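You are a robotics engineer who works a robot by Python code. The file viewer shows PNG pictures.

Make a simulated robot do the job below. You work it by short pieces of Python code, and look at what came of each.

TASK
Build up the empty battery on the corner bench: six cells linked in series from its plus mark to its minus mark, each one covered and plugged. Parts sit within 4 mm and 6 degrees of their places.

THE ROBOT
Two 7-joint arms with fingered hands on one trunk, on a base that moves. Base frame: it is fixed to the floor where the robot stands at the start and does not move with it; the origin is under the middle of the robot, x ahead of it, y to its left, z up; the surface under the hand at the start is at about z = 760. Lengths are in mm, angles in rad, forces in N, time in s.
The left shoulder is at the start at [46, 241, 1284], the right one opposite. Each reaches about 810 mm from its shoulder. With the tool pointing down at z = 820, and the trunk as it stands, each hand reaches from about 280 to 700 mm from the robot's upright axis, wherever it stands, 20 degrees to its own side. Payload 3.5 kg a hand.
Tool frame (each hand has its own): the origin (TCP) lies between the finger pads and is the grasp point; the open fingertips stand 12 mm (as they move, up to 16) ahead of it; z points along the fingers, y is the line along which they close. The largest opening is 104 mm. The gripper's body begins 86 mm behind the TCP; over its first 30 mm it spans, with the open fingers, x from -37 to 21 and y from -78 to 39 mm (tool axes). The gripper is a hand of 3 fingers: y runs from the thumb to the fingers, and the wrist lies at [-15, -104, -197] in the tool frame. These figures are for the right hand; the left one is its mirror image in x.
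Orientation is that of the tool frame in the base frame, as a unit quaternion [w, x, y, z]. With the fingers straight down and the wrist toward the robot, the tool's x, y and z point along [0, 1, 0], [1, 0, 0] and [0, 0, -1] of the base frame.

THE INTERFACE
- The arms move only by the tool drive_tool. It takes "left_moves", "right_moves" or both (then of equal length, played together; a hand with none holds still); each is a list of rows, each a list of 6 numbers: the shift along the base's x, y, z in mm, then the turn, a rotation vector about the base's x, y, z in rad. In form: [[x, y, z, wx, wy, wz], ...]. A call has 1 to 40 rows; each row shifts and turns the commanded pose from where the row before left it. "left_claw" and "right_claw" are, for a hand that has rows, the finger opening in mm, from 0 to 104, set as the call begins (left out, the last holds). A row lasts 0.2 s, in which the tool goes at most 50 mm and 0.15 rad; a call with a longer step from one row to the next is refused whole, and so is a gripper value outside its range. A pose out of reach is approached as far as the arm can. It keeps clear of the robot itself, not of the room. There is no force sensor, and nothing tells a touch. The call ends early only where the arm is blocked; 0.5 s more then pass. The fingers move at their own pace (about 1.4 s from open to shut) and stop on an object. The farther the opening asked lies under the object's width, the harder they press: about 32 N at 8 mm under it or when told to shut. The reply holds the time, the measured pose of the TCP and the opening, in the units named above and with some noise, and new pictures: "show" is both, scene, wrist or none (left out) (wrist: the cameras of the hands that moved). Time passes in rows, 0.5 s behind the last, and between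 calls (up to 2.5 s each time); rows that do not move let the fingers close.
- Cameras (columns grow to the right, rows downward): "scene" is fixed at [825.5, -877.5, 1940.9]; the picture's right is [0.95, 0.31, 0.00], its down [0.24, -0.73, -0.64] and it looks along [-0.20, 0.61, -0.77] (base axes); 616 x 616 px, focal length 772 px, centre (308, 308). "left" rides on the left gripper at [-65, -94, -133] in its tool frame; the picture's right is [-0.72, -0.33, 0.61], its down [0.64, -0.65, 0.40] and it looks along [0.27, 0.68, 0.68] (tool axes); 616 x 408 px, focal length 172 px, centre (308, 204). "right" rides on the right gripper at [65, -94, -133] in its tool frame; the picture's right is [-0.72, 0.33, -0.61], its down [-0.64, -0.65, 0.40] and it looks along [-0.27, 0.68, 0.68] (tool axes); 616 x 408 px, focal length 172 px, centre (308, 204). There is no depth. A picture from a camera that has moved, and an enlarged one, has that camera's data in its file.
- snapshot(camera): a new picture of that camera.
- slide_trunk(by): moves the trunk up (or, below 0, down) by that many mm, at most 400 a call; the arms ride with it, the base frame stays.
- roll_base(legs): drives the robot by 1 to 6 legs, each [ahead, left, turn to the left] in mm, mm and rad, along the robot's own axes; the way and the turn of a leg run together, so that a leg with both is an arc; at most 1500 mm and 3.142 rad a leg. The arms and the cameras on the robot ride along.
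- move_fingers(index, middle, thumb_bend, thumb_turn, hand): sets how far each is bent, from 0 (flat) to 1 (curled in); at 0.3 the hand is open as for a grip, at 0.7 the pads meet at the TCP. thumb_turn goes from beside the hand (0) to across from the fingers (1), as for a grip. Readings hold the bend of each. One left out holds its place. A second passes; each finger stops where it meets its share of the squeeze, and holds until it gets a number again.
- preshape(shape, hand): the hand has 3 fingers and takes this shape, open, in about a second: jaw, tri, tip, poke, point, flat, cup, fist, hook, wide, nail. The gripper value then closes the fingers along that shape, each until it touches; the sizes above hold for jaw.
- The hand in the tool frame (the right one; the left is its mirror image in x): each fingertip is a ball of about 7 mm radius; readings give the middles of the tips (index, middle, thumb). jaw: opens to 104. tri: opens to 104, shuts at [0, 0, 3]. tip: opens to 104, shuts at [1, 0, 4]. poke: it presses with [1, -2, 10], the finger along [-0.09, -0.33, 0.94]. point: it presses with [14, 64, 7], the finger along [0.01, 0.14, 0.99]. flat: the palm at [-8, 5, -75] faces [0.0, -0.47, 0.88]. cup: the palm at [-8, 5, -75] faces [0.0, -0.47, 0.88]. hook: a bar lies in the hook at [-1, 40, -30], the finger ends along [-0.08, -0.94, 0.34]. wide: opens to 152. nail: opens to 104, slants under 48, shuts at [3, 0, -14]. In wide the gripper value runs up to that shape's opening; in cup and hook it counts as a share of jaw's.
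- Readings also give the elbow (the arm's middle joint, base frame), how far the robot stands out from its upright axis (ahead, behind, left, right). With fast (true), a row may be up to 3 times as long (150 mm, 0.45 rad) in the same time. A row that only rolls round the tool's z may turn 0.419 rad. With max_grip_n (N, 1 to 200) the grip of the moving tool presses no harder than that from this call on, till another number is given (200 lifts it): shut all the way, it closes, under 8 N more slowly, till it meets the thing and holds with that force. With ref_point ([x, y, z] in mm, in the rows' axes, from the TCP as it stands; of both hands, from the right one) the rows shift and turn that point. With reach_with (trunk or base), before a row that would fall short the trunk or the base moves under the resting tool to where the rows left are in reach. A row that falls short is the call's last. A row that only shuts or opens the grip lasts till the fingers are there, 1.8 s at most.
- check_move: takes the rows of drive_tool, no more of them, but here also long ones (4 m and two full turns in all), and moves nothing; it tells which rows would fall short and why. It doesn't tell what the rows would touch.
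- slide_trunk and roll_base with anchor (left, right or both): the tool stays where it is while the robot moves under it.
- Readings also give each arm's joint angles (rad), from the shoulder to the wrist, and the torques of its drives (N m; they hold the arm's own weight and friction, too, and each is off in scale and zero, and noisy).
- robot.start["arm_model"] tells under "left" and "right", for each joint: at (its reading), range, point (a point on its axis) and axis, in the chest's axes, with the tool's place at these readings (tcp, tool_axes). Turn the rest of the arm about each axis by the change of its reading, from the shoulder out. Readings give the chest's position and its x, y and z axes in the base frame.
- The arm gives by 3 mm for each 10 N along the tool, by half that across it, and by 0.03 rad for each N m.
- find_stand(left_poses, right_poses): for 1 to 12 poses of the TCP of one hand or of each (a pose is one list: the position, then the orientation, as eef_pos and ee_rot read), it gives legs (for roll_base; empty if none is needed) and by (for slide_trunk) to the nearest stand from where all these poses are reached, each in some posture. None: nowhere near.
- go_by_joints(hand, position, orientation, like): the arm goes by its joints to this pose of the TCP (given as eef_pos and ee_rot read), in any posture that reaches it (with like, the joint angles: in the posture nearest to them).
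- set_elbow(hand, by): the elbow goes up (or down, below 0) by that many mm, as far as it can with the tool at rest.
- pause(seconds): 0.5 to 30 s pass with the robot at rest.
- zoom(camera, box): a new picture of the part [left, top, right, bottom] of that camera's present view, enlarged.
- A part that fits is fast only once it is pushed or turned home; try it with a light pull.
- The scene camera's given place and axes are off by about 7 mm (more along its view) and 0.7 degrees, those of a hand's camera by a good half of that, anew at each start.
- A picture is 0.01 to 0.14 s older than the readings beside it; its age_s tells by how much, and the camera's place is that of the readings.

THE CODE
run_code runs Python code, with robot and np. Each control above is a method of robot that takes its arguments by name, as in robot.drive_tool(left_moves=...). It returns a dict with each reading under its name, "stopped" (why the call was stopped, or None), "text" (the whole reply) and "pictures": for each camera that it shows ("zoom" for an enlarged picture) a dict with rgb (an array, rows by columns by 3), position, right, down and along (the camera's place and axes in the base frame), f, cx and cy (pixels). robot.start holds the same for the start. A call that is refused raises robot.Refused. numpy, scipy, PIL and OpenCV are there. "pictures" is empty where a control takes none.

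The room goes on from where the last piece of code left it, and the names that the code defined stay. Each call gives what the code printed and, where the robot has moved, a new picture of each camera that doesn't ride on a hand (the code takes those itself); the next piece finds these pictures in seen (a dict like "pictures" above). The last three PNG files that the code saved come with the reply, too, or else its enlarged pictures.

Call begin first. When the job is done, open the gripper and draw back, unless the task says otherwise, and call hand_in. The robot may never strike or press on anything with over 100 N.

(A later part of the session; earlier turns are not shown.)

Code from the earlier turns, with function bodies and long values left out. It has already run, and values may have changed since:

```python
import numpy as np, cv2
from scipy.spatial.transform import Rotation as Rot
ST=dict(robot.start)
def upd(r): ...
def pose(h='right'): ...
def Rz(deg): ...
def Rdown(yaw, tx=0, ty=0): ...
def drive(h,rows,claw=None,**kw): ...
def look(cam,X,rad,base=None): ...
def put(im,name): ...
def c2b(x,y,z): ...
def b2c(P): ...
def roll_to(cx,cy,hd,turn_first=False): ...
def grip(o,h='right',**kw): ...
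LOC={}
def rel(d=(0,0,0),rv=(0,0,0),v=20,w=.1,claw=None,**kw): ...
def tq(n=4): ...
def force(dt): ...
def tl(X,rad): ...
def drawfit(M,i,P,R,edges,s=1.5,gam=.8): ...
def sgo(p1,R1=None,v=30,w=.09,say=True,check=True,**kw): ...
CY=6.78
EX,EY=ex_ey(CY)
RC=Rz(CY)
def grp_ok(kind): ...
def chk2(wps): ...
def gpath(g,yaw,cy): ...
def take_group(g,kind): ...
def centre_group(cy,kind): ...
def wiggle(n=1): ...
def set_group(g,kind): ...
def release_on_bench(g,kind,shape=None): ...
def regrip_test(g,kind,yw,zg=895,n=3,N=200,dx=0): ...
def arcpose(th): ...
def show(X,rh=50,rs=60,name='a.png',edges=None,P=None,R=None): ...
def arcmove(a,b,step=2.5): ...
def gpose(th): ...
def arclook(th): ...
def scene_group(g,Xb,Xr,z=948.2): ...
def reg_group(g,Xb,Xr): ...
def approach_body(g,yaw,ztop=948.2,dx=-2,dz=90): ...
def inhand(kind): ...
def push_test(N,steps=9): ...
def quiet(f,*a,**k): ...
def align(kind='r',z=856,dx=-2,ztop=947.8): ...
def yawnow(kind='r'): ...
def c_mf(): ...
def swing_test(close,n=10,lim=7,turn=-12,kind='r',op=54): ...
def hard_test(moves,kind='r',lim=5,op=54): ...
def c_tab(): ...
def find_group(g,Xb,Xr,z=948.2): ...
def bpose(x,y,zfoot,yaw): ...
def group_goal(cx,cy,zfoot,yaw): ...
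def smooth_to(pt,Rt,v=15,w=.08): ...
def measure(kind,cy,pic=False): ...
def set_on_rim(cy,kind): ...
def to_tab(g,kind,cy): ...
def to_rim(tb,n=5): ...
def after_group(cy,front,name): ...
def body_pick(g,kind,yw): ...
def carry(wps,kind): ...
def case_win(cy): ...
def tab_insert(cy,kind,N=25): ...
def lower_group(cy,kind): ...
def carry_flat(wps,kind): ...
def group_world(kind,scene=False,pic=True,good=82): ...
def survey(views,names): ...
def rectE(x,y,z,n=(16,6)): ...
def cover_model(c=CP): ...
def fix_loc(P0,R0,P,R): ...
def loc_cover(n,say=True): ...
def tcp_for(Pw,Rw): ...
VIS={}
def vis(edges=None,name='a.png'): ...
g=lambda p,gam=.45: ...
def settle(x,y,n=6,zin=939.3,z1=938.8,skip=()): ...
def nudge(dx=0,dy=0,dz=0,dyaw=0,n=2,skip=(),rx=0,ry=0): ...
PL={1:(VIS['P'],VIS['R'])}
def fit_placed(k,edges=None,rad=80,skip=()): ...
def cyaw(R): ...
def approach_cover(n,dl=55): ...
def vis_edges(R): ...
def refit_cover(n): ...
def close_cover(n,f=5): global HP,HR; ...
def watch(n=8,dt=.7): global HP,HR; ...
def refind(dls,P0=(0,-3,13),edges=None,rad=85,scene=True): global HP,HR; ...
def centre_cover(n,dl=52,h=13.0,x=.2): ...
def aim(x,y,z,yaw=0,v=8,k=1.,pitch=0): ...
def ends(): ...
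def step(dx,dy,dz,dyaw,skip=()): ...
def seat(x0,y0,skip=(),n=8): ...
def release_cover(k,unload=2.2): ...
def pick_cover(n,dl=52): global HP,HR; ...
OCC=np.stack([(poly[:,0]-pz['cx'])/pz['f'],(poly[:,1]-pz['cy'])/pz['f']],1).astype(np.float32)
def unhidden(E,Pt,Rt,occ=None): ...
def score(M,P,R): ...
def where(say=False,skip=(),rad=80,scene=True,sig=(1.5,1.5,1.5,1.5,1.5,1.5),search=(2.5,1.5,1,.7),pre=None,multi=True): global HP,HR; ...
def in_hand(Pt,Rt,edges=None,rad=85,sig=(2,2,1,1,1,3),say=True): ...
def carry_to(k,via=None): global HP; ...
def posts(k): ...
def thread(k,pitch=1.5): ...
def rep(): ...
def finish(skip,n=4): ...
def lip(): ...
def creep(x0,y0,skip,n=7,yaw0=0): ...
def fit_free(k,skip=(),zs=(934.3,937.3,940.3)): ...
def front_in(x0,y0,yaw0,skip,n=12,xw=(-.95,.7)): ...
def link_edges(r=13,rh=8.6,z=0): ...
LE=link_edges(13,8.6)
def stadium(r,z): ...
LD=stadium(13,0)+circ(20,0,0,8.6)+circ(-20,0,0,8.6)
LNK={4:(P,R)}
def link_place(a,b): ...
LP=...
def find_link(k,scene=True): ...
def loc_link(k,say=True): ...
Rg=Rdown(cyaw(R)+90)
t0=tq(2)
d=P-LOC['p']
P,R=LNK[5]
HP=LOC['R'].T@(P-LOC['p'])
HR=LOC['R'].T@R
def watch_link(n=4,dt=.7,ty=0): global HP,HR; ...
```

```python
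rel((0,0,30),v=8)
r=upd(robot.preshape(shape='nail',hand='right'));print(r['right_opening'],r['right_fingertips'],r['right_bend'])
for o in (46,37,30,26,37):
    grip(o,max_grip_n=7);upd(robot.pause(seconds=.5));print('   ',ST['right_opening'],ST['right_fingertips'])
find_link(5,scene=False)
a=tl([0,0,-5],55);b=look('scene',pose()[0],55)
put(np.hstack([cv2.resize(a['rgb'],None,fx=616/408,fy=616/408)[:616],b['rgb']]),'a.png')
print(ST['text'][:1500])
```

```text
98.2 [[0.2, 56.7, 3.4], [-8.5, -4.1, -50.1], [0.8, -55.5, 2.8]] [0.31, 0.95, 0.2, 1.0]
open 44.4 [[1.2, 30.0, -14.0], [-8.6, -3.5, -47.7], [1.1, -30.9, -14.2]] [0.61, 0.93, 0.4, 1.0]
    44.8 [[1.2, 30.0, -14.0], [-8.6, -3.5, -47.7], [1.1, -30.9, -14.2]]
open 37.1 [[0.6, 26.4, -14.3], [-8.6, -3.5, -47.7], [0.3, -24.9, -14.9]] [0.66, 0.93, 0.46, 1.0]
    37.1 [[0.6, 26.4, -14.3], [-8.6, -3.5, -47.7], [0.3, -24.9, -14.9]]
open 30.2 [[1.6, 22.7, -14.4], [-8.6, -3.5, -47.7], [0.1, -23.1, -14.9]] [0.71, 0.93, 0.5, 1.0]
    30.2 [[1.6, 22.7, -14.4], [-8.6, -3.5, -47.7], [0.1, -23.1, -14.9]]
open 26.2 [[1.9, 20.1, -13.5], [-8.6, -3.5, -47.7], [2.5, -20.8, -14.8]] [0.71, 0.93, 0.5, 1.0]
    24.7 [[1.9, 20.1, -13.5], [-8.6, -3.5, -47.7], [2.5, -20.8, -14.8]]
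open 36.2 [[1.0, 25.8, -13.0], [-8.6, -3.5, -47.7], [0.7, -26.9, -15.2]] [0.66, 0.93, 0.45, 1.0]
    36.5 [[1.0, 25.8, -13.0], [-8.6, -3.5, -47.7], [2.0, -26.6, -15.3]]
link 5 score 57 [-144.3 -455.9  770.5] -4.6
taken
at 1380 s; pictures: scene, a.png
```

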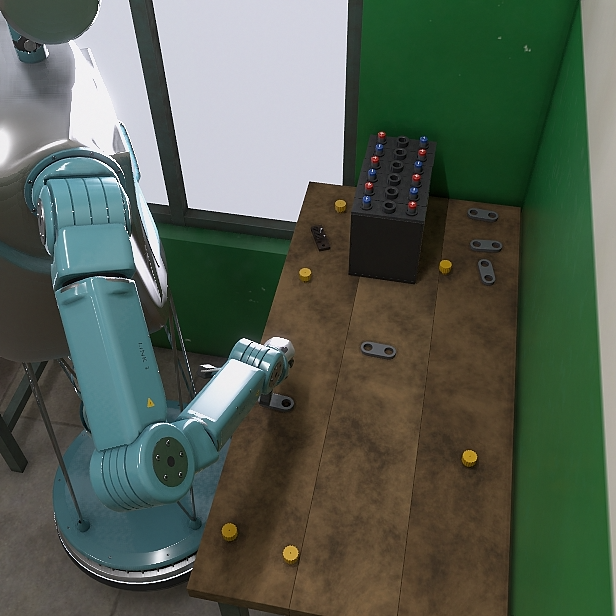

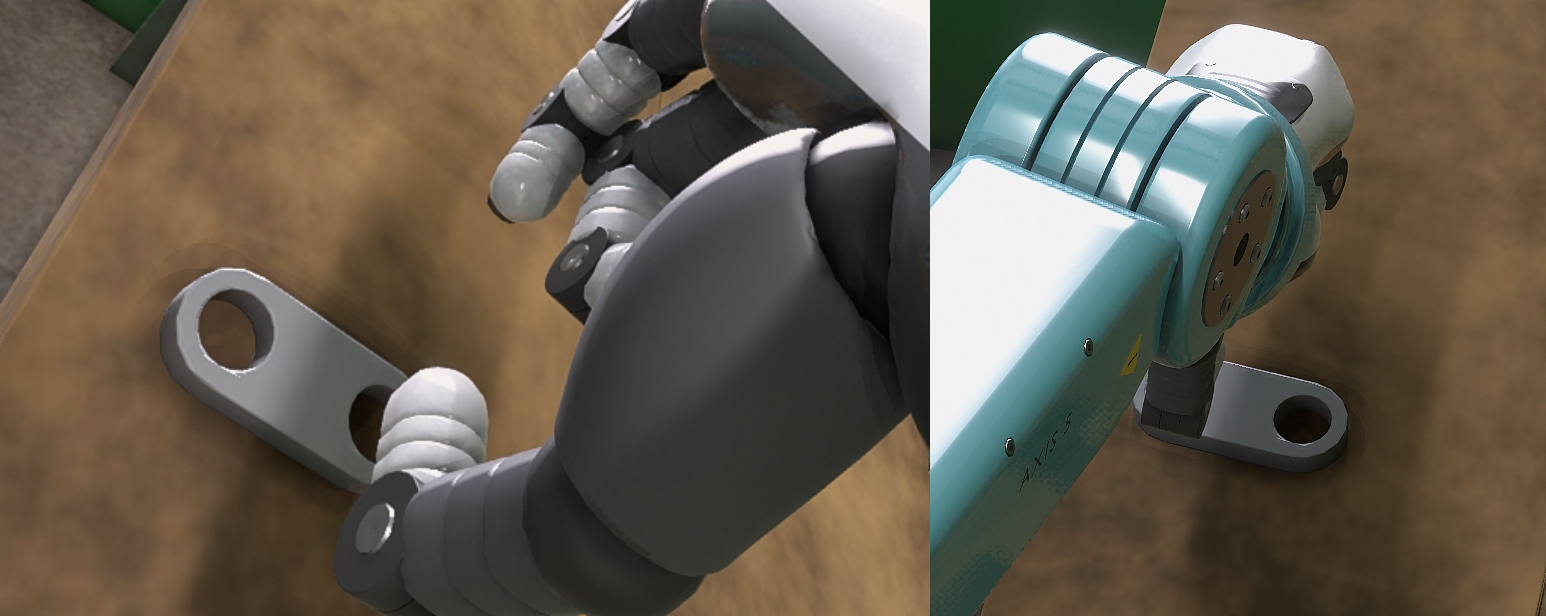

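```python
OCC_tip=OCC.copy()
sc=616/408
poly=np.array([(332,585),(338,520),(372,470),(378,400),(400,368),(440,362),(480,380),(492,455),(553,432),(560,370),(582,322),(544,290),(548,255),(572,228),(585,172),(555,218),(515,228),(484,208),(495,160),(525,110),(600,30),(640,-20),(1000,-20),(1000,700),(340,700)])/sc
OCC_nail=np.stack([(poly[:,0]-a['cx'])/a['f'],(poly[:,1]-a['cy'])/a['f']],1).astype(np.float32);OCC=OCC_nail
NP=np.array([1.5,-.3,-16.5])   # link top centre in the tool when the nails stand on the bench
def to_link(k,h,ty=0,v=8,dl=90):
    P,R=LNK[k];Rg=Rdown(cyaw(R)+dl,0,ty)
    smooth_to(P+[0,0,h+2]-Rg@[NP[0],NP[1],-14.5]-[0,0,4],Rg,v=v,w=.05);loc_link(k)
loc_link(5);to_link(5,20,v=12);to_link(5,4,v=5)
t0=tq(2)
def touch_down(k,ty=0,n=7,fmax=3.5,dl=90):
    for i in range(n):
        P,R=LNK[k];d=P-(LOC['p']+LOC['R']@[NP[0],NP[1],-14.5]);z0=LOC['p'][2]
        rel((d[0]*.7,d[1]*.7,-1.3),v=1);loc_link(k);f=force(tq(1)-t0);print('   F',f)
        if f[2]>fmax: break
touch_down(5);vis(LD)
```

```text
link in tool [ 1.7 -3.5 45.2] TCP above top 45.2 x [-0.3 -0.8  0.2] score 46 74
link in tool [ 2.4 -0.6  3.6] TCP above top 3.6 x [-0.  -0.2  0. ] score 77 90
link in tool [  1.2  -0.2 -12.8] TCP above top -12.8 x [-0.8 -1.   0.1] score 50 70
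link in tool [  1.1   0.3 -13.5] TCP above top -13.5 x [-0.2 -0.5  0.3] score 47 70
   F [ 0.  -0.9  1. ]
link in tool [  1.1  -0.3 -14.8] TCP above top -14.8 x [-0.5 -1.2  0. ] score 49 63
   F [ 0.2 -0.7  0.3]
link in tool [  1.2  -0.6 -15.9] TCP above top -15.9 x [-0.2 -0.6  0.2] score 48 65
   F [ 0.3  0.8 -1.1]
link in tool [  1.2  -1.2 -16.6] TCP above top -16.6 x [-0.3 -1.1 -0. ] score 45 63
   F [ 0.  -1.5  4.7]
at 1389 s; pictures: scene, a.png
```

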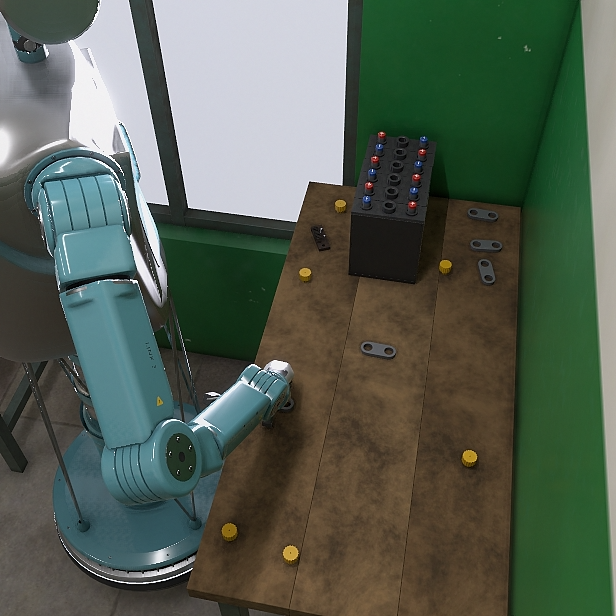

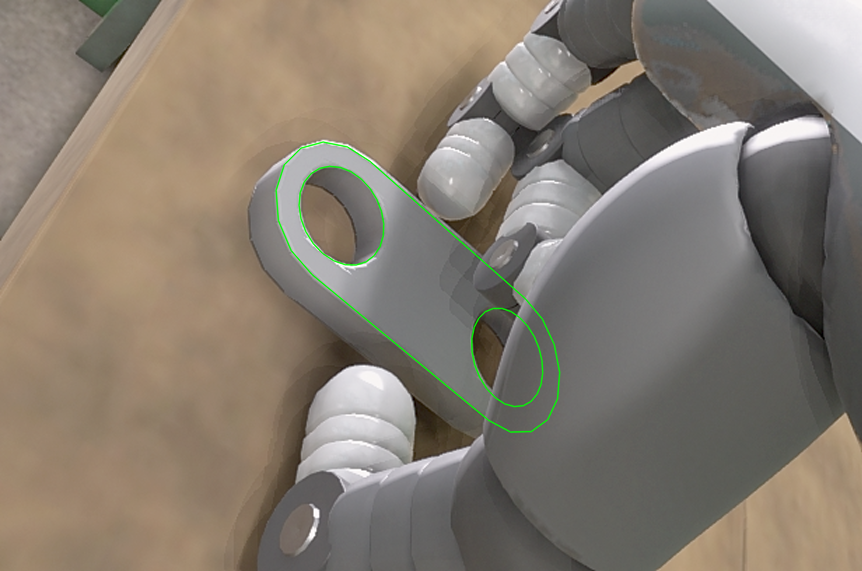

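```python
rel((0,0,.7),v=1)
P,R=LNK[5];loc_link(5);HP=LOC['R'].T@(P-LOC['p']);HR=LOC['R'].T@R
grip(0,max_grip_n=6);upd(robot.pause(seconds=1));watch_link(2,.5);print(force(tq(1)-t0))
rel((0,0,12),v=6);watch_link(6,.8)
```

```text
link in tool [  1.1  -0.9 -16.8] TCP above top -16.8 x [-0.3 -1.1 -0.1] score 48 61
open 22.7 [[2.6, 18.0, -14.2], [-9.0, -4.0, -53.5], [2.9, -20.1, -14.9]] [0.72, 0.97, 0.5, 1.0]
[  2.6  -1.8 -16.4] [1.7 0.5 0.3] 53 22.6 [2.6, 18.0, -14.2] [2.9, -20.1, -14.9]
[  2.6  -1.9 -16.6] [2.1 0.8 0.4] 58 22.6 [2.6, 18.0, -14.2] [2.9, -20.1, -14.9]
[-0.2 -0.1  2.5]
[  2.7  -1.9 -16.3] [1.6 0.5 1.1] 57 22.1 [2.6, 18.0, -14.2] [2.9, -20.1, -14.9]
[  2.7  -1.9 -16.3] [1.5 0.4 1. ] 58 22.1 [2.6, 18.0, -14.2] [2.9, -20.1, -14.9]
[  2.7  -2.  -16.4] [1.4 0.5 1.1] 58 22.1 [2.6, 18.0, -14.2] [2.9, -20.1, -14.9]
[  2.7  -2.  -16.4] [1.4 0.5 1. ] 58 22.1 [2.6, 18.0, -14.2] [2.9, -20.1, -14.9]
[  2.7  -2.  -16.4] [1.4 0.5 1.1] 58 22.1 [2.6, 18.0, -14.2] [2.9, -20.1, -14.9]
[  2.7  -2.  -16.4] [1.4 0.5 1.1] 58 22.1 [2.6, 18.0, -14.2] [2.9, -20.1, -14.9]
at 1397 s; pictures: scene, a.png
```

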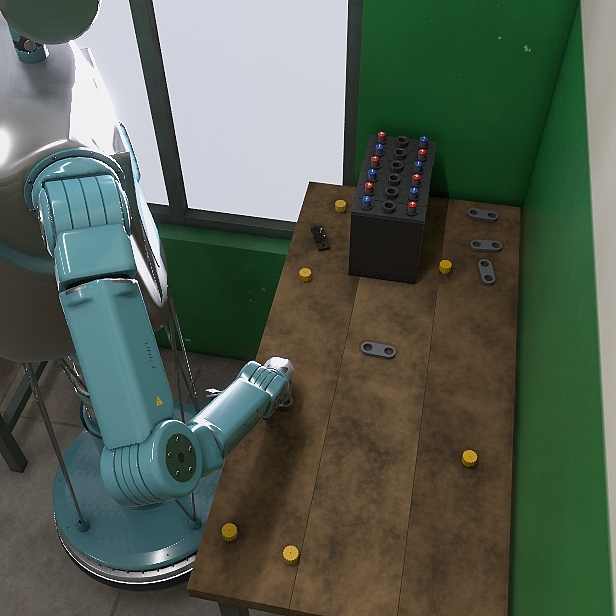

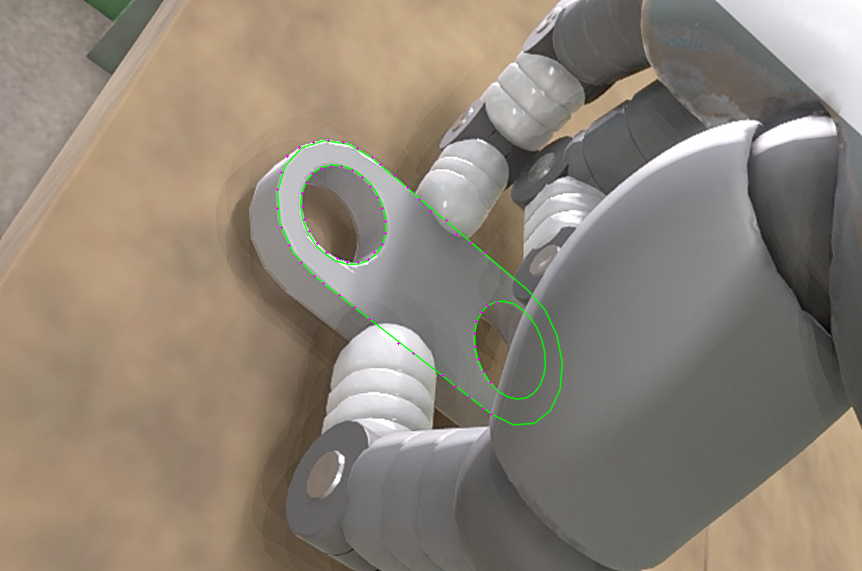

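```python
sgo(np.r_[pose()[0][:2],850],v=25)
sgo(c2b(-30,-400,985),Rdown(CY+45),v=35,w=.08)
watch_link(1)
roll_to(-490,-266,33)
watch_link(1)
def link_pose(k,z):
    P,R=LP[k];return np.r_[P[:2],z],R@Rz(180)
Pw,Rw=link_pose(23,985);p,R=tcp_for(Pw,Rw);print(cyaw(R[:,[1,0,2]])-CY)
chk2([(c2b(-30,-150,985),Rdown(CY+20)),(p,R),(p-[0,0,35],R)])
sgo(c2b(-30,-150,985),Rdown(CY+20),v=35,w=.08)
sgo(p,R,v=30,w=.08);print(ST['right_joint angles'])
S=('C2b','C3r');where(skip=S,rad=48);where(skip=S,rad=48);vis(LD)
```

```text
at [-141.9 -456.9  851.4] err [-0.1 -1.6  1.4] open 21.9 elbow [-185. -813. 1162.]
at [ -30.4 -398.   985.8] err [-0.6  1.9  0.8] open 21.9 elbow [-155. -747. 1106.]
[  2.6  -2.1 -16.1] [1.7 0.  1.7] 64 21.9 [2.6, 18.0, -14.2] [1.4, -20.0, -15.4]
base [-487.9 -267.6] hd 32.8 R [ -25.  -261.1  985.6] L [-623.9   33.3  510. ]
[  2.3  -1.9 -15.7] [1.6 0.3 1.9] 64 21.9 [2.6, 18.0, -14.2] [1.4, -20.0, -15.4]
-7.018874686708746
4 every row is in reach
at [ -29.9 -151.1  985.6] err [ 0.3 -1.1  0.6] open 22.0 elbow [-141. -442. 1050.]
at [-42.3  37.2 969. ] err [-0.2  0.5 -0.2] open 21.9 elbow [-157. -243. 1138.]
[1.007, -0.197, -1.009, 1.073, 0.065, -1.801, 1.559]
  held at [-43.07, 37.53, 982.68] rpy [-0.35, 0.23, -95.68] HP [1.7, -1.0, -14.3] n 5 score 106/169
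  held at [-42.94, 37.39, 982.56] rpy [0.14, -0.28, -95.75] HP [1.6, -0.9, -14.2] n 5 score 113/171
at 1409 s; pictures: scene, a.png
```

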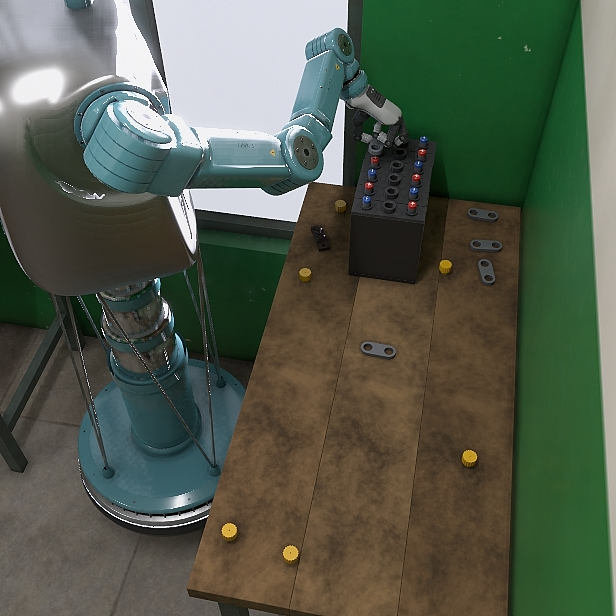

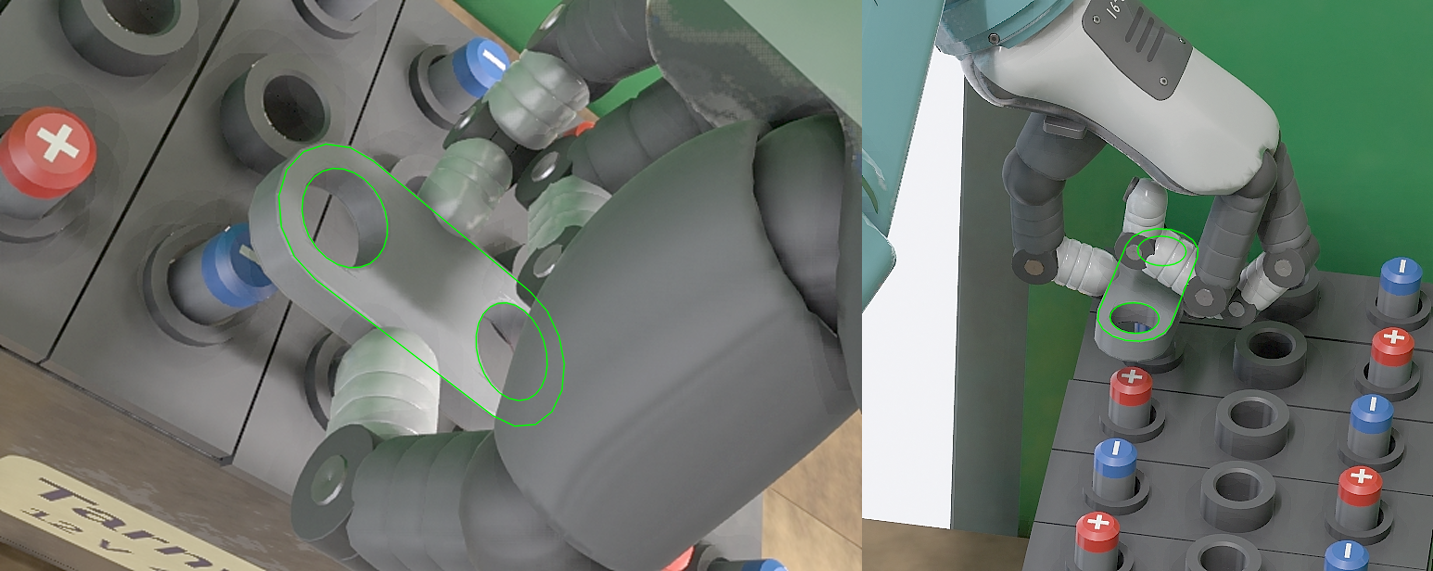

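```python
def place_link(k,S,yaw=None):
    P,R=LP[k];c=b2c(P);yw=cyaw(R)-CY-180 if yaw is None else yaw
    aim(c[0],c[1],972,yaw=yw,v=5);where(skip=S,rad=48)
    aim(c[0],c[1],968,yaw=yw,v=2,k=.5);where(skip=S,rad=48)
    e=b2c(VIS['P']);assert np.hypot(*(e-c)[:2])<1.3
    global t0
    t0=tq(2)
    aim(c[0],c[1],961,yaw=yw,v=2,k=.5);where(skip=S,rad=48);f=force(tq(1)-t0);print(f)
    vis(LD)
place_link(23,S,-93)
```

```text
held at [-42.77, 39.94, 972.34] rpy [-0.05, -0.63, -96.5] HP [1.8, -0.7, -13.8] n 5 score 105/170
  held at [-43.4, 39.67, 968.96] rpy [0.15, -0.3, -92.51] HP [2.0, -1.0, -14.0] n 6 score 111/173
  held at [-42.99, 37.86, 960.26] rpy [0.04, 5.69, -92.79] HP [1.4, -0.5, -14.1] n 6 score 123/173
[0.1 0.3 0.6]
at 1415 s; pictures: scene, a.png
```

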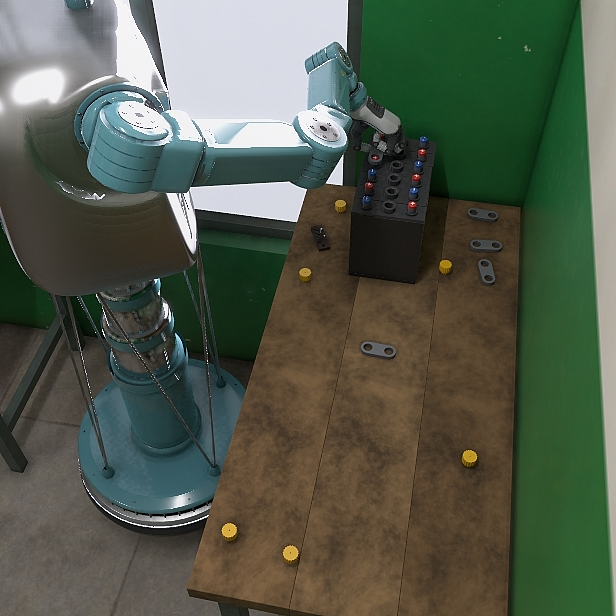

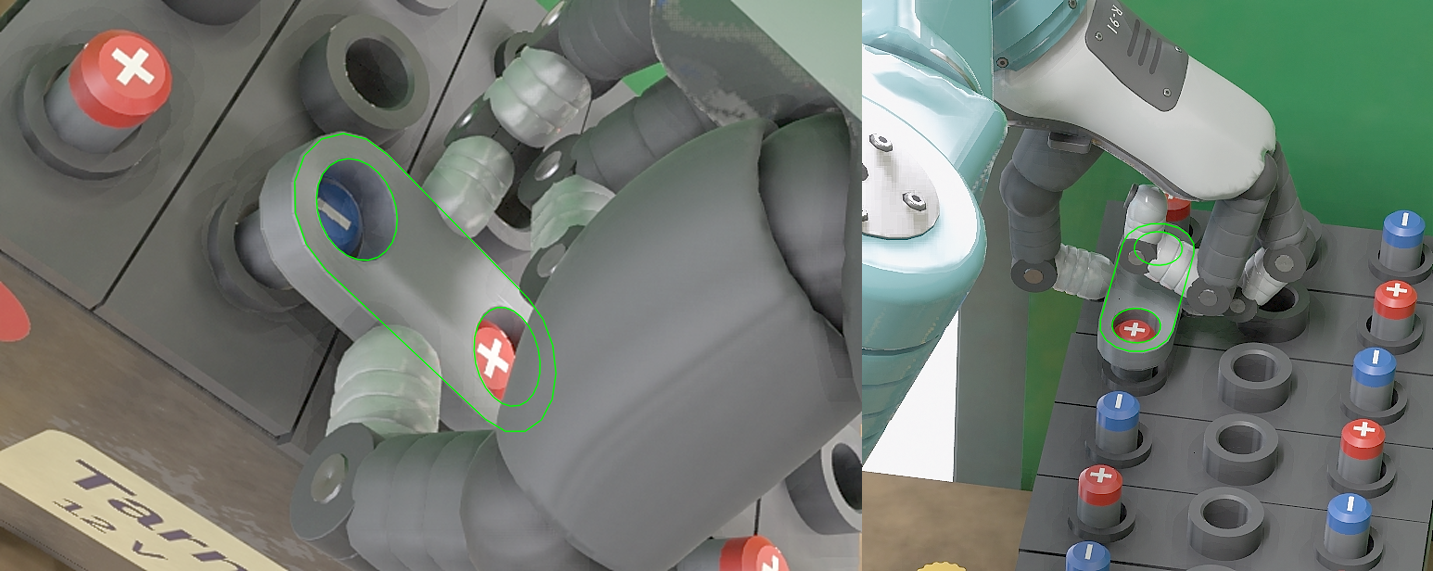

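```python
def lnudge(dx=0,dy=0,dz=0,dyaw=0,rx=0,ry=0,n=2):
    d=RC@np.array([dx,dy,dz],float)/n;rv=RC@np.radians([rx,ry,dyaw])/n
    piv=LOC['R']@HP;d=d-np.cross(rv,piv)
    drive('right',[[float(a) for a in np.r_[d,rv]]]*n)
    r=where(skip=S,rad=48);print('     F',(RC.T@force(tq(1)-t0)).round(1))
lnudge(0,1.0,-2,rx=-2)
lnudge(0,0,-3)
vis(LD)
```

```text
held at [-43.02, 38.92, 958.35] rpy [-0.22, 2.41, -92.25] HP [1.8, -0.6, -14.1] n 6 score 117/173
     F [-1.   0.3  0.7]
  held at [-42.72, 39.57, 955.77] rpy [-0.99, 1.34, -91.67] HP [1.8, -0.8, -14.1] n 5 score 117/173
     F [-0.5  0.4 -0.1]
at 1418 s; pictures: scene, a.png
```

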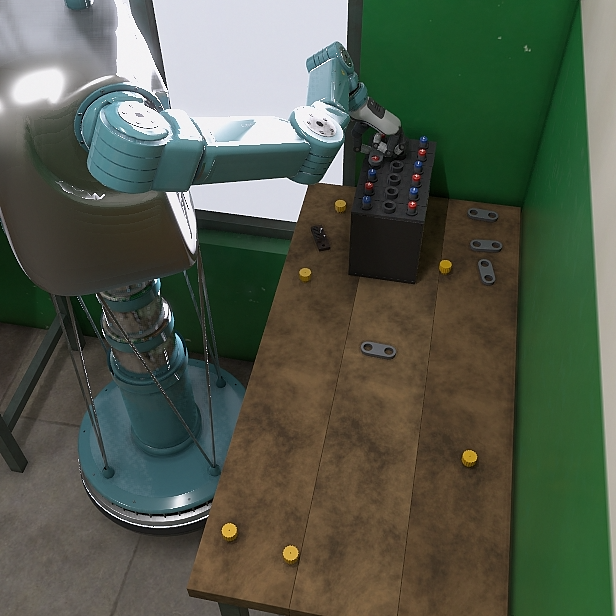

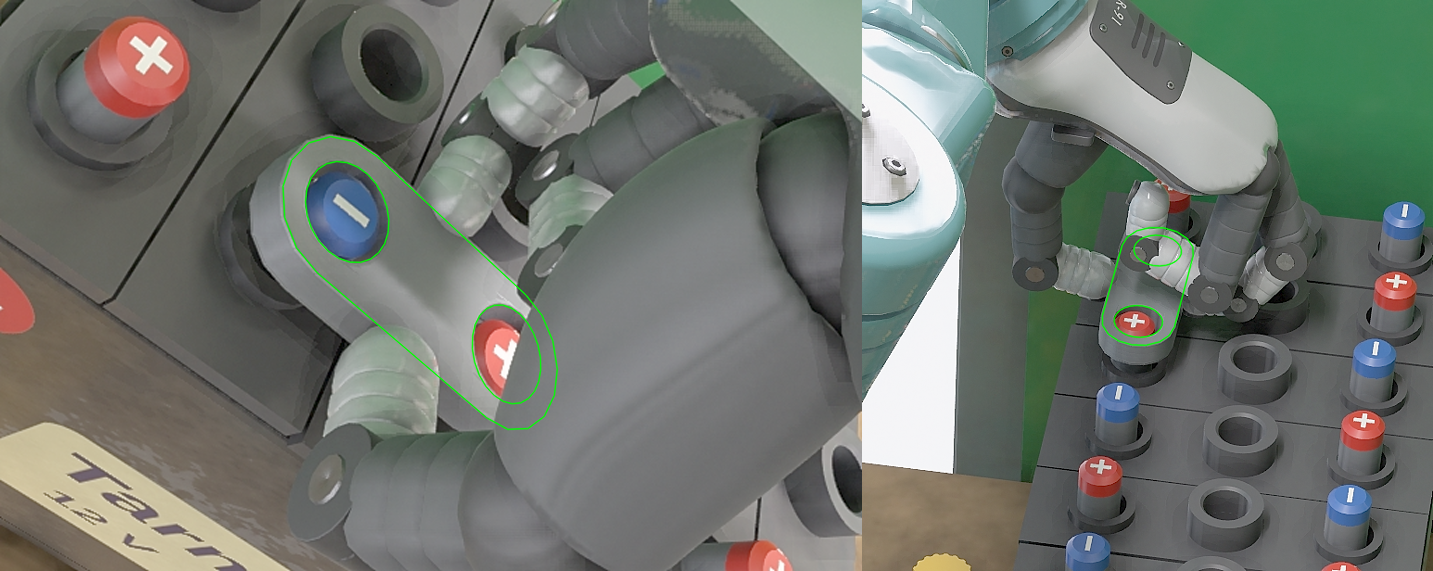

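```python
def lower_link(n=5):
    for i in range(n):
        z0=VIS['P'][2]
        drive('right',[[0,0,-1.,0,0,0]]*2);where(skip=S,rad=48);f=RC.T@force(tq(1)-t0);print('     F',f.round(1))
        if f[2]>2 or VIS['P'][2]<948.2: break
    vis(LD)
lower_link()
```

```text
held at [-42.97, 39.24, 953.63] rpy [-0.35, 2.11, -92.0] HP [1.7, -0.6, -14.2] n 5 score 116/173
     F [-0.6  0.4  0.2]
  held at [-42.68, 39.38, 951.48] rpy [-0.22, 1.43, -91.96] HP [1.8, -0.7, -14.2] n 5 score 107/173
     F [-1.1  0.3  0.8]
  held at [-42.69, 39.37, 949.87] rpy [0.01, 1.3, -91.93] HP [1.8, -0.6, -14.1] n 5 score 108/173
     F [-0.5  0.5 -0.3]
  held at [-42.55, 39.63, 947.87] rpy [-0.0, 0.63, -91.68] HP [2.0, -0.7, -14.2] n 5 score 103/173
     F [-0.4  0.5  1.2]
at 1422 s; pictures: scene, a.png
```

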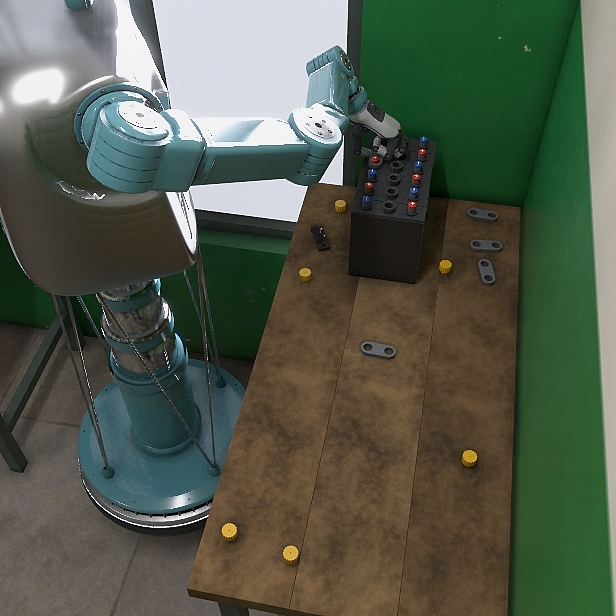

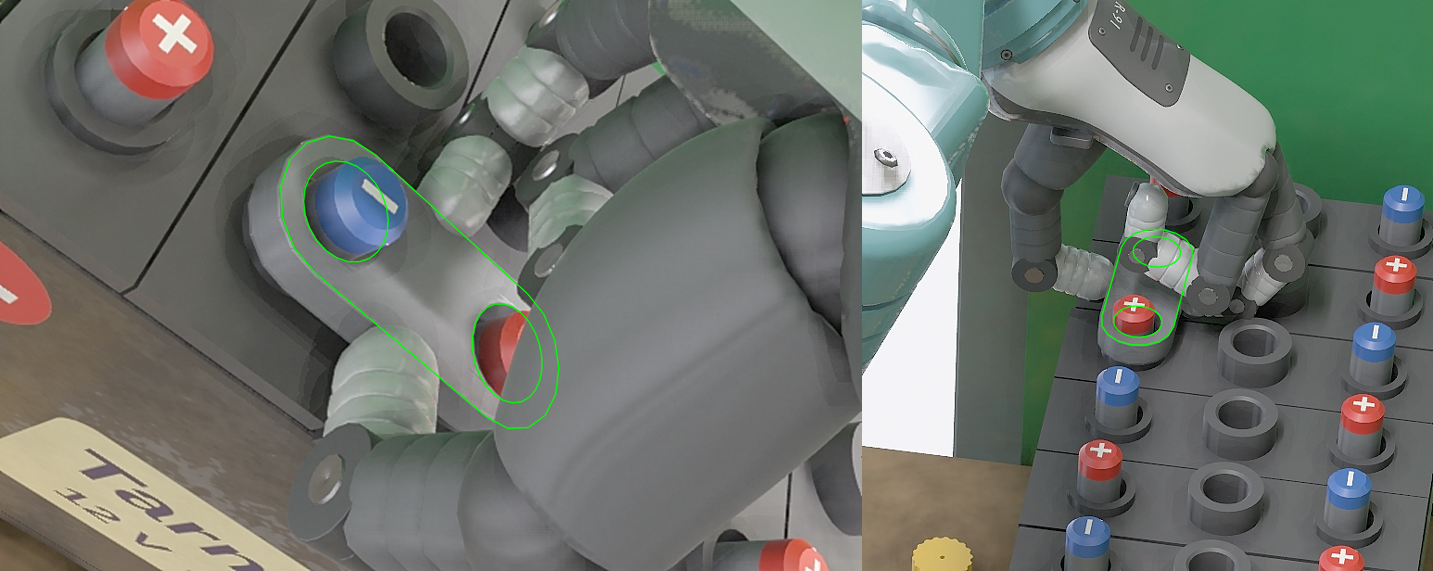

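```python
lnudge(0,0,-1.5)
def release_link(k,unload=1.0,o=33):
    rel((0,0,unload),v=1)
    PL[k]=(VIS['P'],VIS['R'])
    grip(o);upd(robot.pause(seconds=.5))
    sgo(pose()[0]+[0,0,30],v=8,say=False)
    sgo(pose()[0]+RC@[-10,-15,25],v=20)
    fit_placed(k,LE,48);vis(LD)
release_link(23)
```

```text
held at [-42.66, 39.59, 947.67] rpy [0.35, 0.4, -91.72] HP [1.9, -0.7, -14.2] n 5 score 102/173
     F [-0.5  0.5  3.3]
open 32.4 [[1.4, 23.2, -14.1], [-9.1, -2.5, -58.4], [1.5, -24.9, -15.4]] [0.7, 1.0, 0.49, 1.0]
at [-52.8  23.2 987.5] err [-0.6 -1.  -0.3] open 33.3 elbow [ -98. -255. 1212.]
fit x [-0.09, -0.52, -0.14, 0.98, -0.07, -2.13] inliers 140/200 med 0.20
23 at [-43.18, 39.7, 947.52] rpy [1.31, 0.36, -93.85]
at 1428 s; pictures: scene, a.png
```

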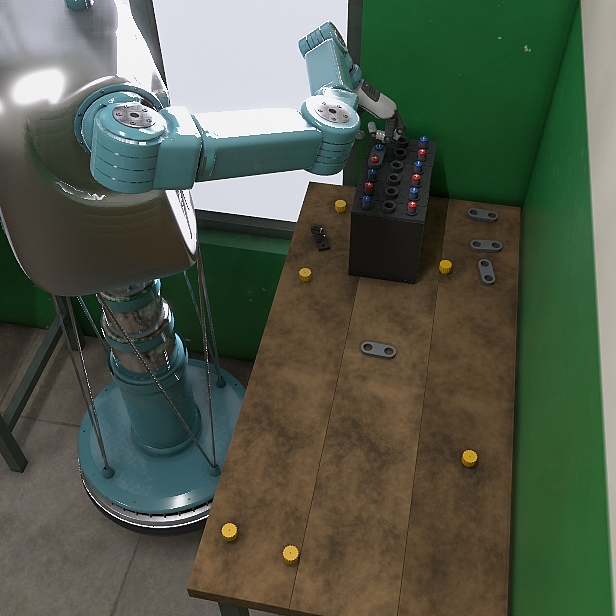

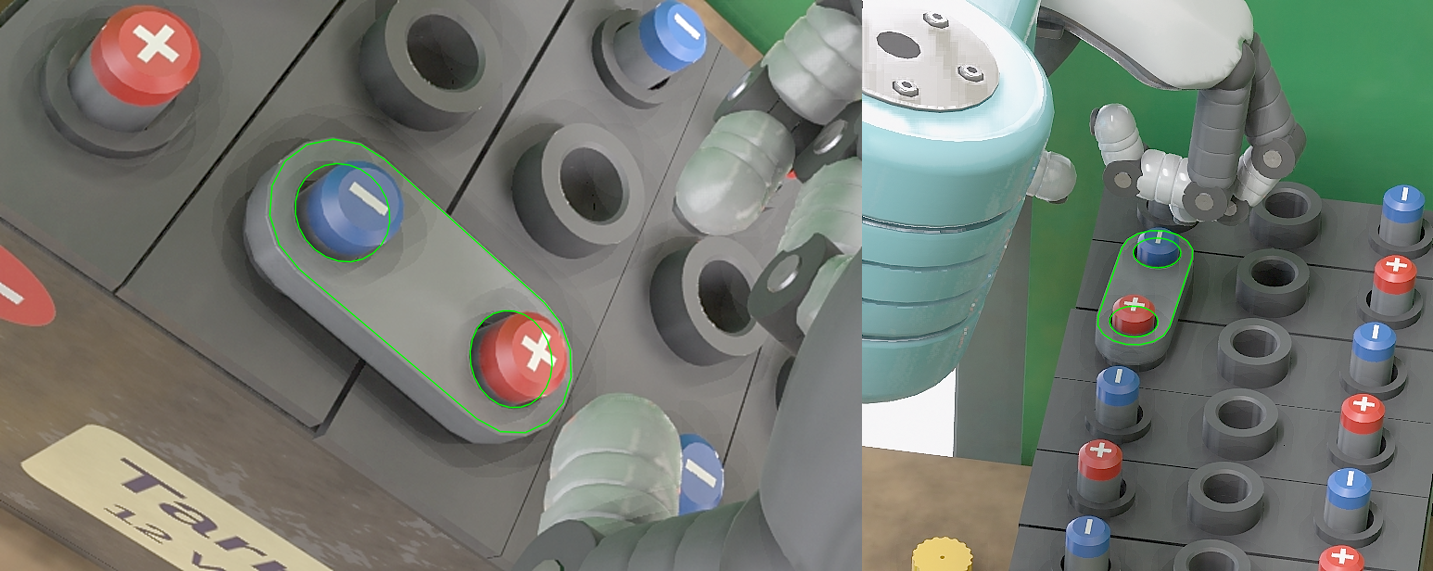

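```python
def low_elbow(z=1090):
    if ST['right_elbow'][2]>z+20: upd(robot.set_elbow(hand='right',by=float(z-ST['right_elbow'][2])))
grip(37)
sgo(c2b(-20,-200,1000),Rdown(CY+35),v=40,w=.08);low_elbow(1070)
P,R=LNK[4];Rg=Rdown(cyaw(R)+90,0,12)
chk2([(c2b(20,-307,900),Rg),(c2b(20,-307,752),Rg)])
sgo(c2b(20,-307,960),Rdown(CY+65,0,6),v=40,w=.08)
sgo(c2b(20,-307,810),Rg,v=30,w=.08);print(ST['right_joint angles'])
find_link(4,scene=False);loc_link(4)
NP=np.array([2.0,-.8,-16.5])
to_link(4,20,ty=12,v=12);to_link(4,4,ty=12,v=5)
t0=tq(2);touch_down(4);vis(LD)
```

```text
open 36.0 [[1.5, 25.5, -14.3], [-9.1, -4.1, -47.9], [1.7, -26.5, -14.9]] [0.66, 0.93, 0.47, 1.0]
at [ -19.6 -199.3 1000.2] err [0.3 0.8 0.2] open 36.3 elbow [ -37. -540. 1242.]
4 every row is in reach
at [  19.5 -306.7  960.6] err [-0.5  0.2  0.6] open 36.3 elbow [-146. -651. 1164.]
at [  20.  -306.1  807.7] err [-0.1  0.9 -2.3] open 36.3 elbow [-140. -575. 1089.]
[0.321, 0.792, -0.487, 1.328, 1.531, -1.058, -1.0]
link 4 score 64 [  20.9 -307.2  770.5] -1.9
link in tool [-8.1  1.2 38.6] TCP above top 39.4 x [-0.1 -0.7  1.4] score 51 62
link in tool [-1.4 -1.   4. ] TCP above top 4.2 x [-0.1 -1.6  0.4] score 70 79
link in tool [  2.   -1.6 -12.8] TCP above top -12.9 x [-1.3 -0.   0.3] score 55 68
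link in tool [  1.5  -1.3 -13.9] TCP above top -13.9 x [-1.4 -0.4  0.5] score 53 65
   F [ 0.1 -0.6  0.8]
link in tool [  1.7  -0.7 -15.3] TCP above top -15.3 x [-1.3 -0.4  0.4] score 50 63
   F [-0.1 -0.3  0.4]
link in tool [  2.8  -0.9 -16.4] TCP above top -16.6 x [-1.  -0.6  0.5] score 51 63
   F [-0.  -0.2  2.9]
link in tool [  2.7  -1.  -16.6] TCP above top -16.8 x [-1.1 -0.5  0.4] score 52 60
   F [-0.7 -0.8  5.8]
at 1447 s; pictures: scene, a.png
```

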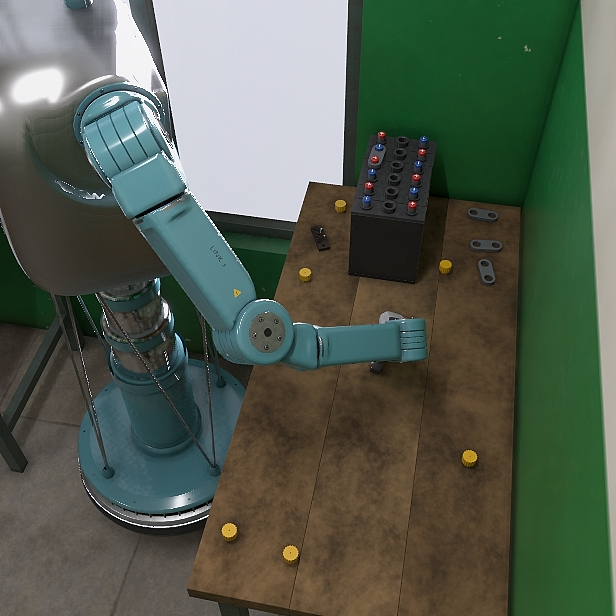

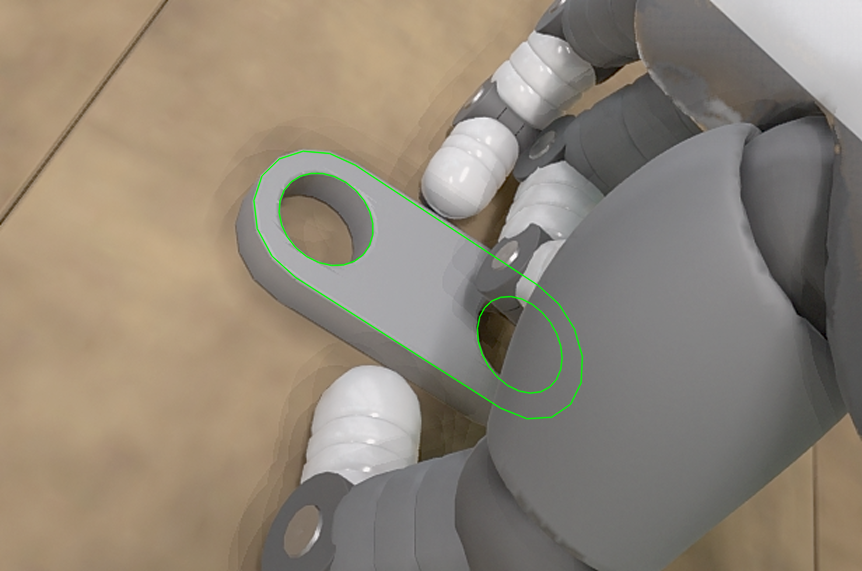

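```python
def close_link(k,ty=0,up=1.0):
    global HP,HR
    rel((0,0,up),v=1)
    P,R=LNK[k];loc_link(k);HP=LOC['R'].T@(P-LOC['p']);HR=LOC['R'].T@LNK[k][1]
    grip(0,max_grip_n=6);upd(robot.pause(seconds=1));watch_link(2,.5,ty)
    rel((0,0,12),v=6);watch_link(4,.8,ty)
close_link(4,12)
```

```text
link in tool [  2.6  -1.  -16.3] TCP above top -16.5 x [-1.1 -0.5  0.5] score 51 62
open 27.6 [[1.8, 19.4, -14.7], [-9.1, -4.1, -47.9], [2.3, -21.9, -15.5]] [0.71, 0.93, 0.5, 1.0]
[  2.8  -0.9 -16.2] [2.  0.7 0.9] 60 23.7 [1.7, 19.1, -14.7] [1.7, -18.3, -15.4]
[  3.   -0.8 -16.2] [2.5 0.7 1.4] 59 23.1 [2.6, 19.7, -14.3] [1.7, -18.3, -15.4]
[  2.8  -0.9 -15.5] [2.4 1.1 1. ] 59 22.7 [2.1, 18.6, -13.3] [1.9, -19.9, -15.5]
[  3.1  -0.9 -15.3] [3.  1.5 0.2] 63 22.6 [1.8, 19.0, -14.5] [3.1, -19.5, -15.0]
[  3.1  -0.8 -15.2] [3.1 1.5 0.4] 61 22.6 [1.8, 19.0, -14.5] [3.1, -19.5, -15.0]
[  3.1  -0.8 -15.2] [3.2 1.6 0.5] 61 22.6 [1.8, 19.0, -14.5] [3.1, -19.5, -15.0]
at 1453 s; pictures: scene, a.png
```

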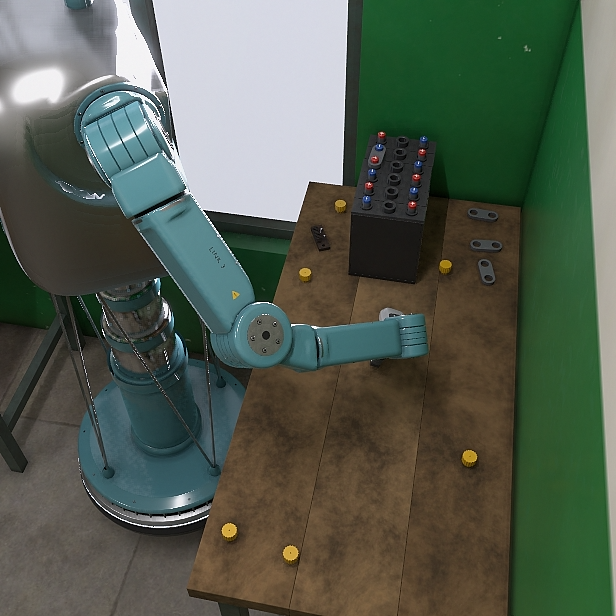

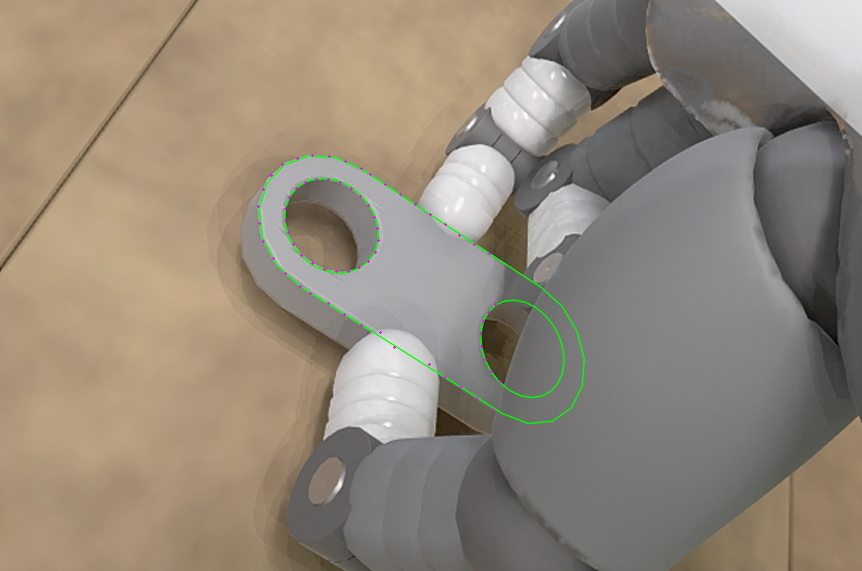

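```python
sgo(np.r_[pose()[0][:2],850],v=25)
sgo(c2b(20,-260,985),Rdown(CY+50,0,12),v=35,w=.08)
watch_link(1,ty=12)
Pw,Rw=link_pose(12,985);p,R=tcp_for(Pw-25*EY,Rw)
chk2([(c2b(30,-100,985),Rdown(CY+20,0,12)),(p,R),(p+25*EY,R),(p+25*EY-[0,0,38],R)])
sgo(c2b(30,-100,985),Rdown(CY+20,0,12),v=35,w=.08)
sgo(p,R,v=30,w=.08);print(ST['right_joint angles'])
S=('C1b','C2r');where(skip=S,rad=48);where(skip=S,rad=48);vis(LD)
print('camera',b2c(LOC['o']))
put(look('scene',LOC['o'],130)['rgb'],'b.png')
```

```text
at [  18.7 -306.3  849.8] err [ 1.2  0.7 -0.2] open 22.6 elbow [-140. -589. 1104.]
at [  21.1 -259.1  985.2] err [0.9 1.  0.2] open 22.6 elbow [-132. -620. 1133.]
[  2.9  -0.5 -15.1] [2.4 1.6 0.7] 63 22.6 [1.8, 19.0, -14.5] [3.1, -19.5, -15.0]
6 every row is in reach
at [  28.4 -100.2  985.3] err [-1.6 -0.3  0.3] open 22.6 elbow [-122. -435. 1066.]
at [ 44.   55.1 969.3] err [ 0.3  0.6 -0.3] open 22.6 elbow [-136. -263. 1139.]
[1.018, -0.096, -0.848, 0.995, 0.073, -1.438, 1.374]
  held at [43.51, 52.48, 984.26] rpy [-0.17, 1.08, -88.1] HP [2.6, -0.2, -14.3] n 5 score 104/167
  held at [43.57, 52.52, 984.22] rpy [0.16, 1.08, -87.95] HP [2.6, -0.1, -14.3] n 5 score 106/167
camera [ -47.2   96.3 1119.3]
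at 1462 s; pictures: scene, a.png, b.png
```

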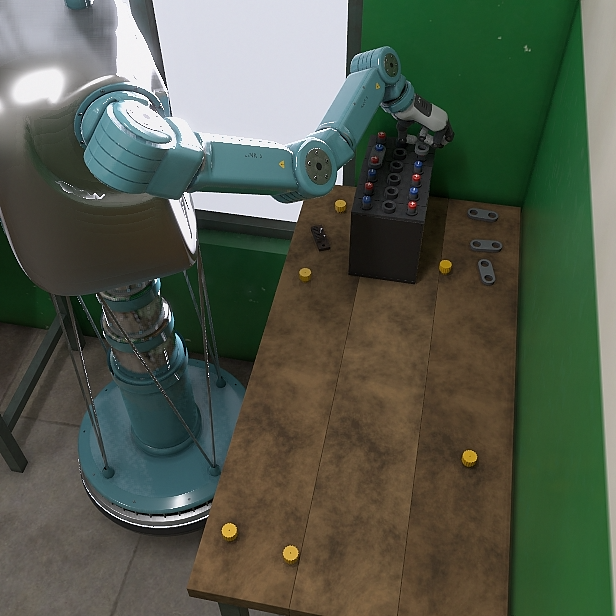

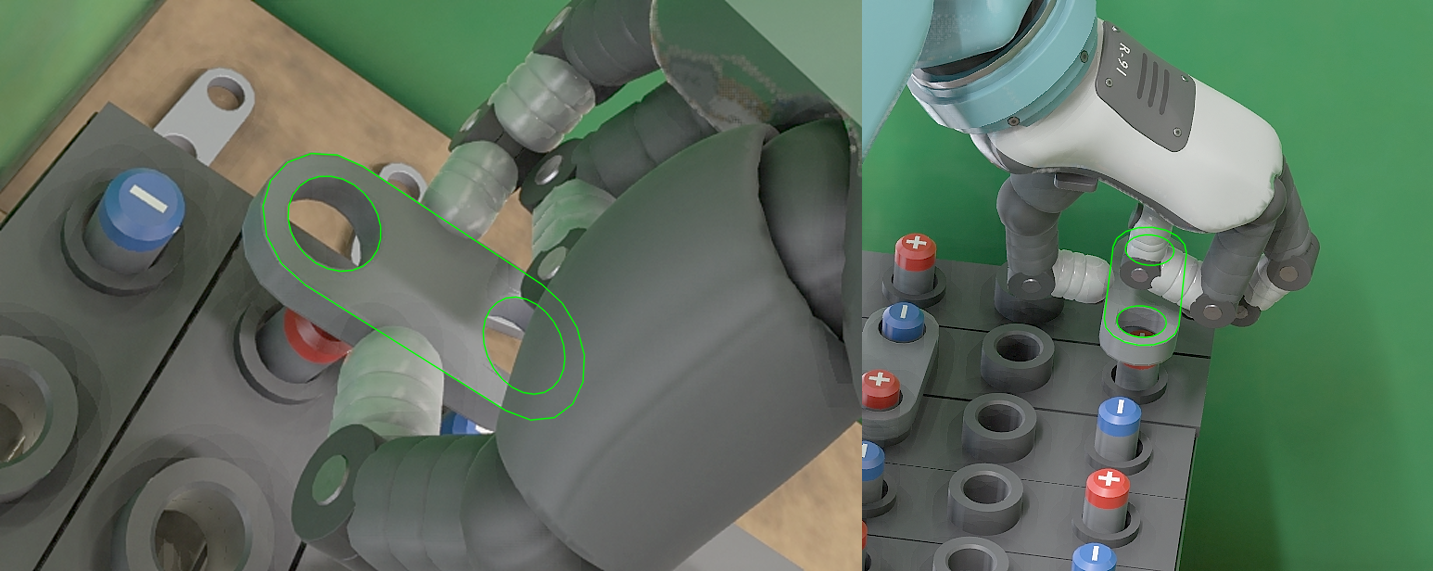

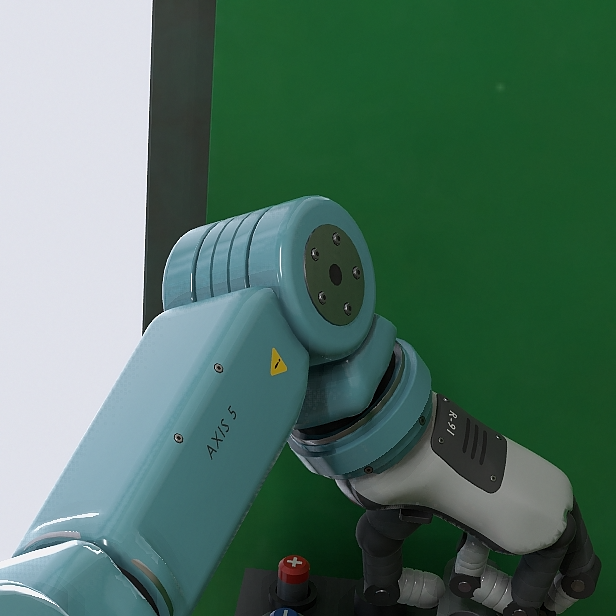

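```python
c=b2c(LP[12][0])
aim(c[0],c[1]-10,980,yaw=-88.5,v=6,k=.3);where(skip=S,rad=48);t0=tq(2)
aim(c[0],c[1],978,yaw=-88.5,v=3,k=.3);where(skip=S,rad=48);print((RC.T@force(tq(2)-t0)).round(1),b2c(LOC['o']))
place_link(12,S,-88.7)
```

```text
held at [44.15, 69.04, 979.25] rpy [-0.04, -0.96, -87.54] HP [2.0, 0.0, -14.2] n 5 score 109/167
  held at [43.62, 80.65, 978.43] rpy [-0.26, -0.31, -87.95] HP [2.1, 0.1, -14.0] n 3 score 101/166
[-0.8  0.3  0.3] [ -46.7  126.5 1113.7]
  held at [43.06, 80.14, 972.18] rpy [0.32, 0.0, -90.4] HP [2.3, -0.1, -13.9] n 3 score 109/166
  held at [44.95, 79.83, 967.87] rpy [-0.12, 0.59, -88.73] HP [2.4, -0.2, -14.0] n 3 score 107/167
  held at [43.13, 79.61, 960.39] rpy [0.72, 0.72, -88.84] HP [2.4, -0.1, -13.8] n 3 score 107/167
[-0.1  0.7  0.1]
at 1472 s; pictures: scene, a.png
```

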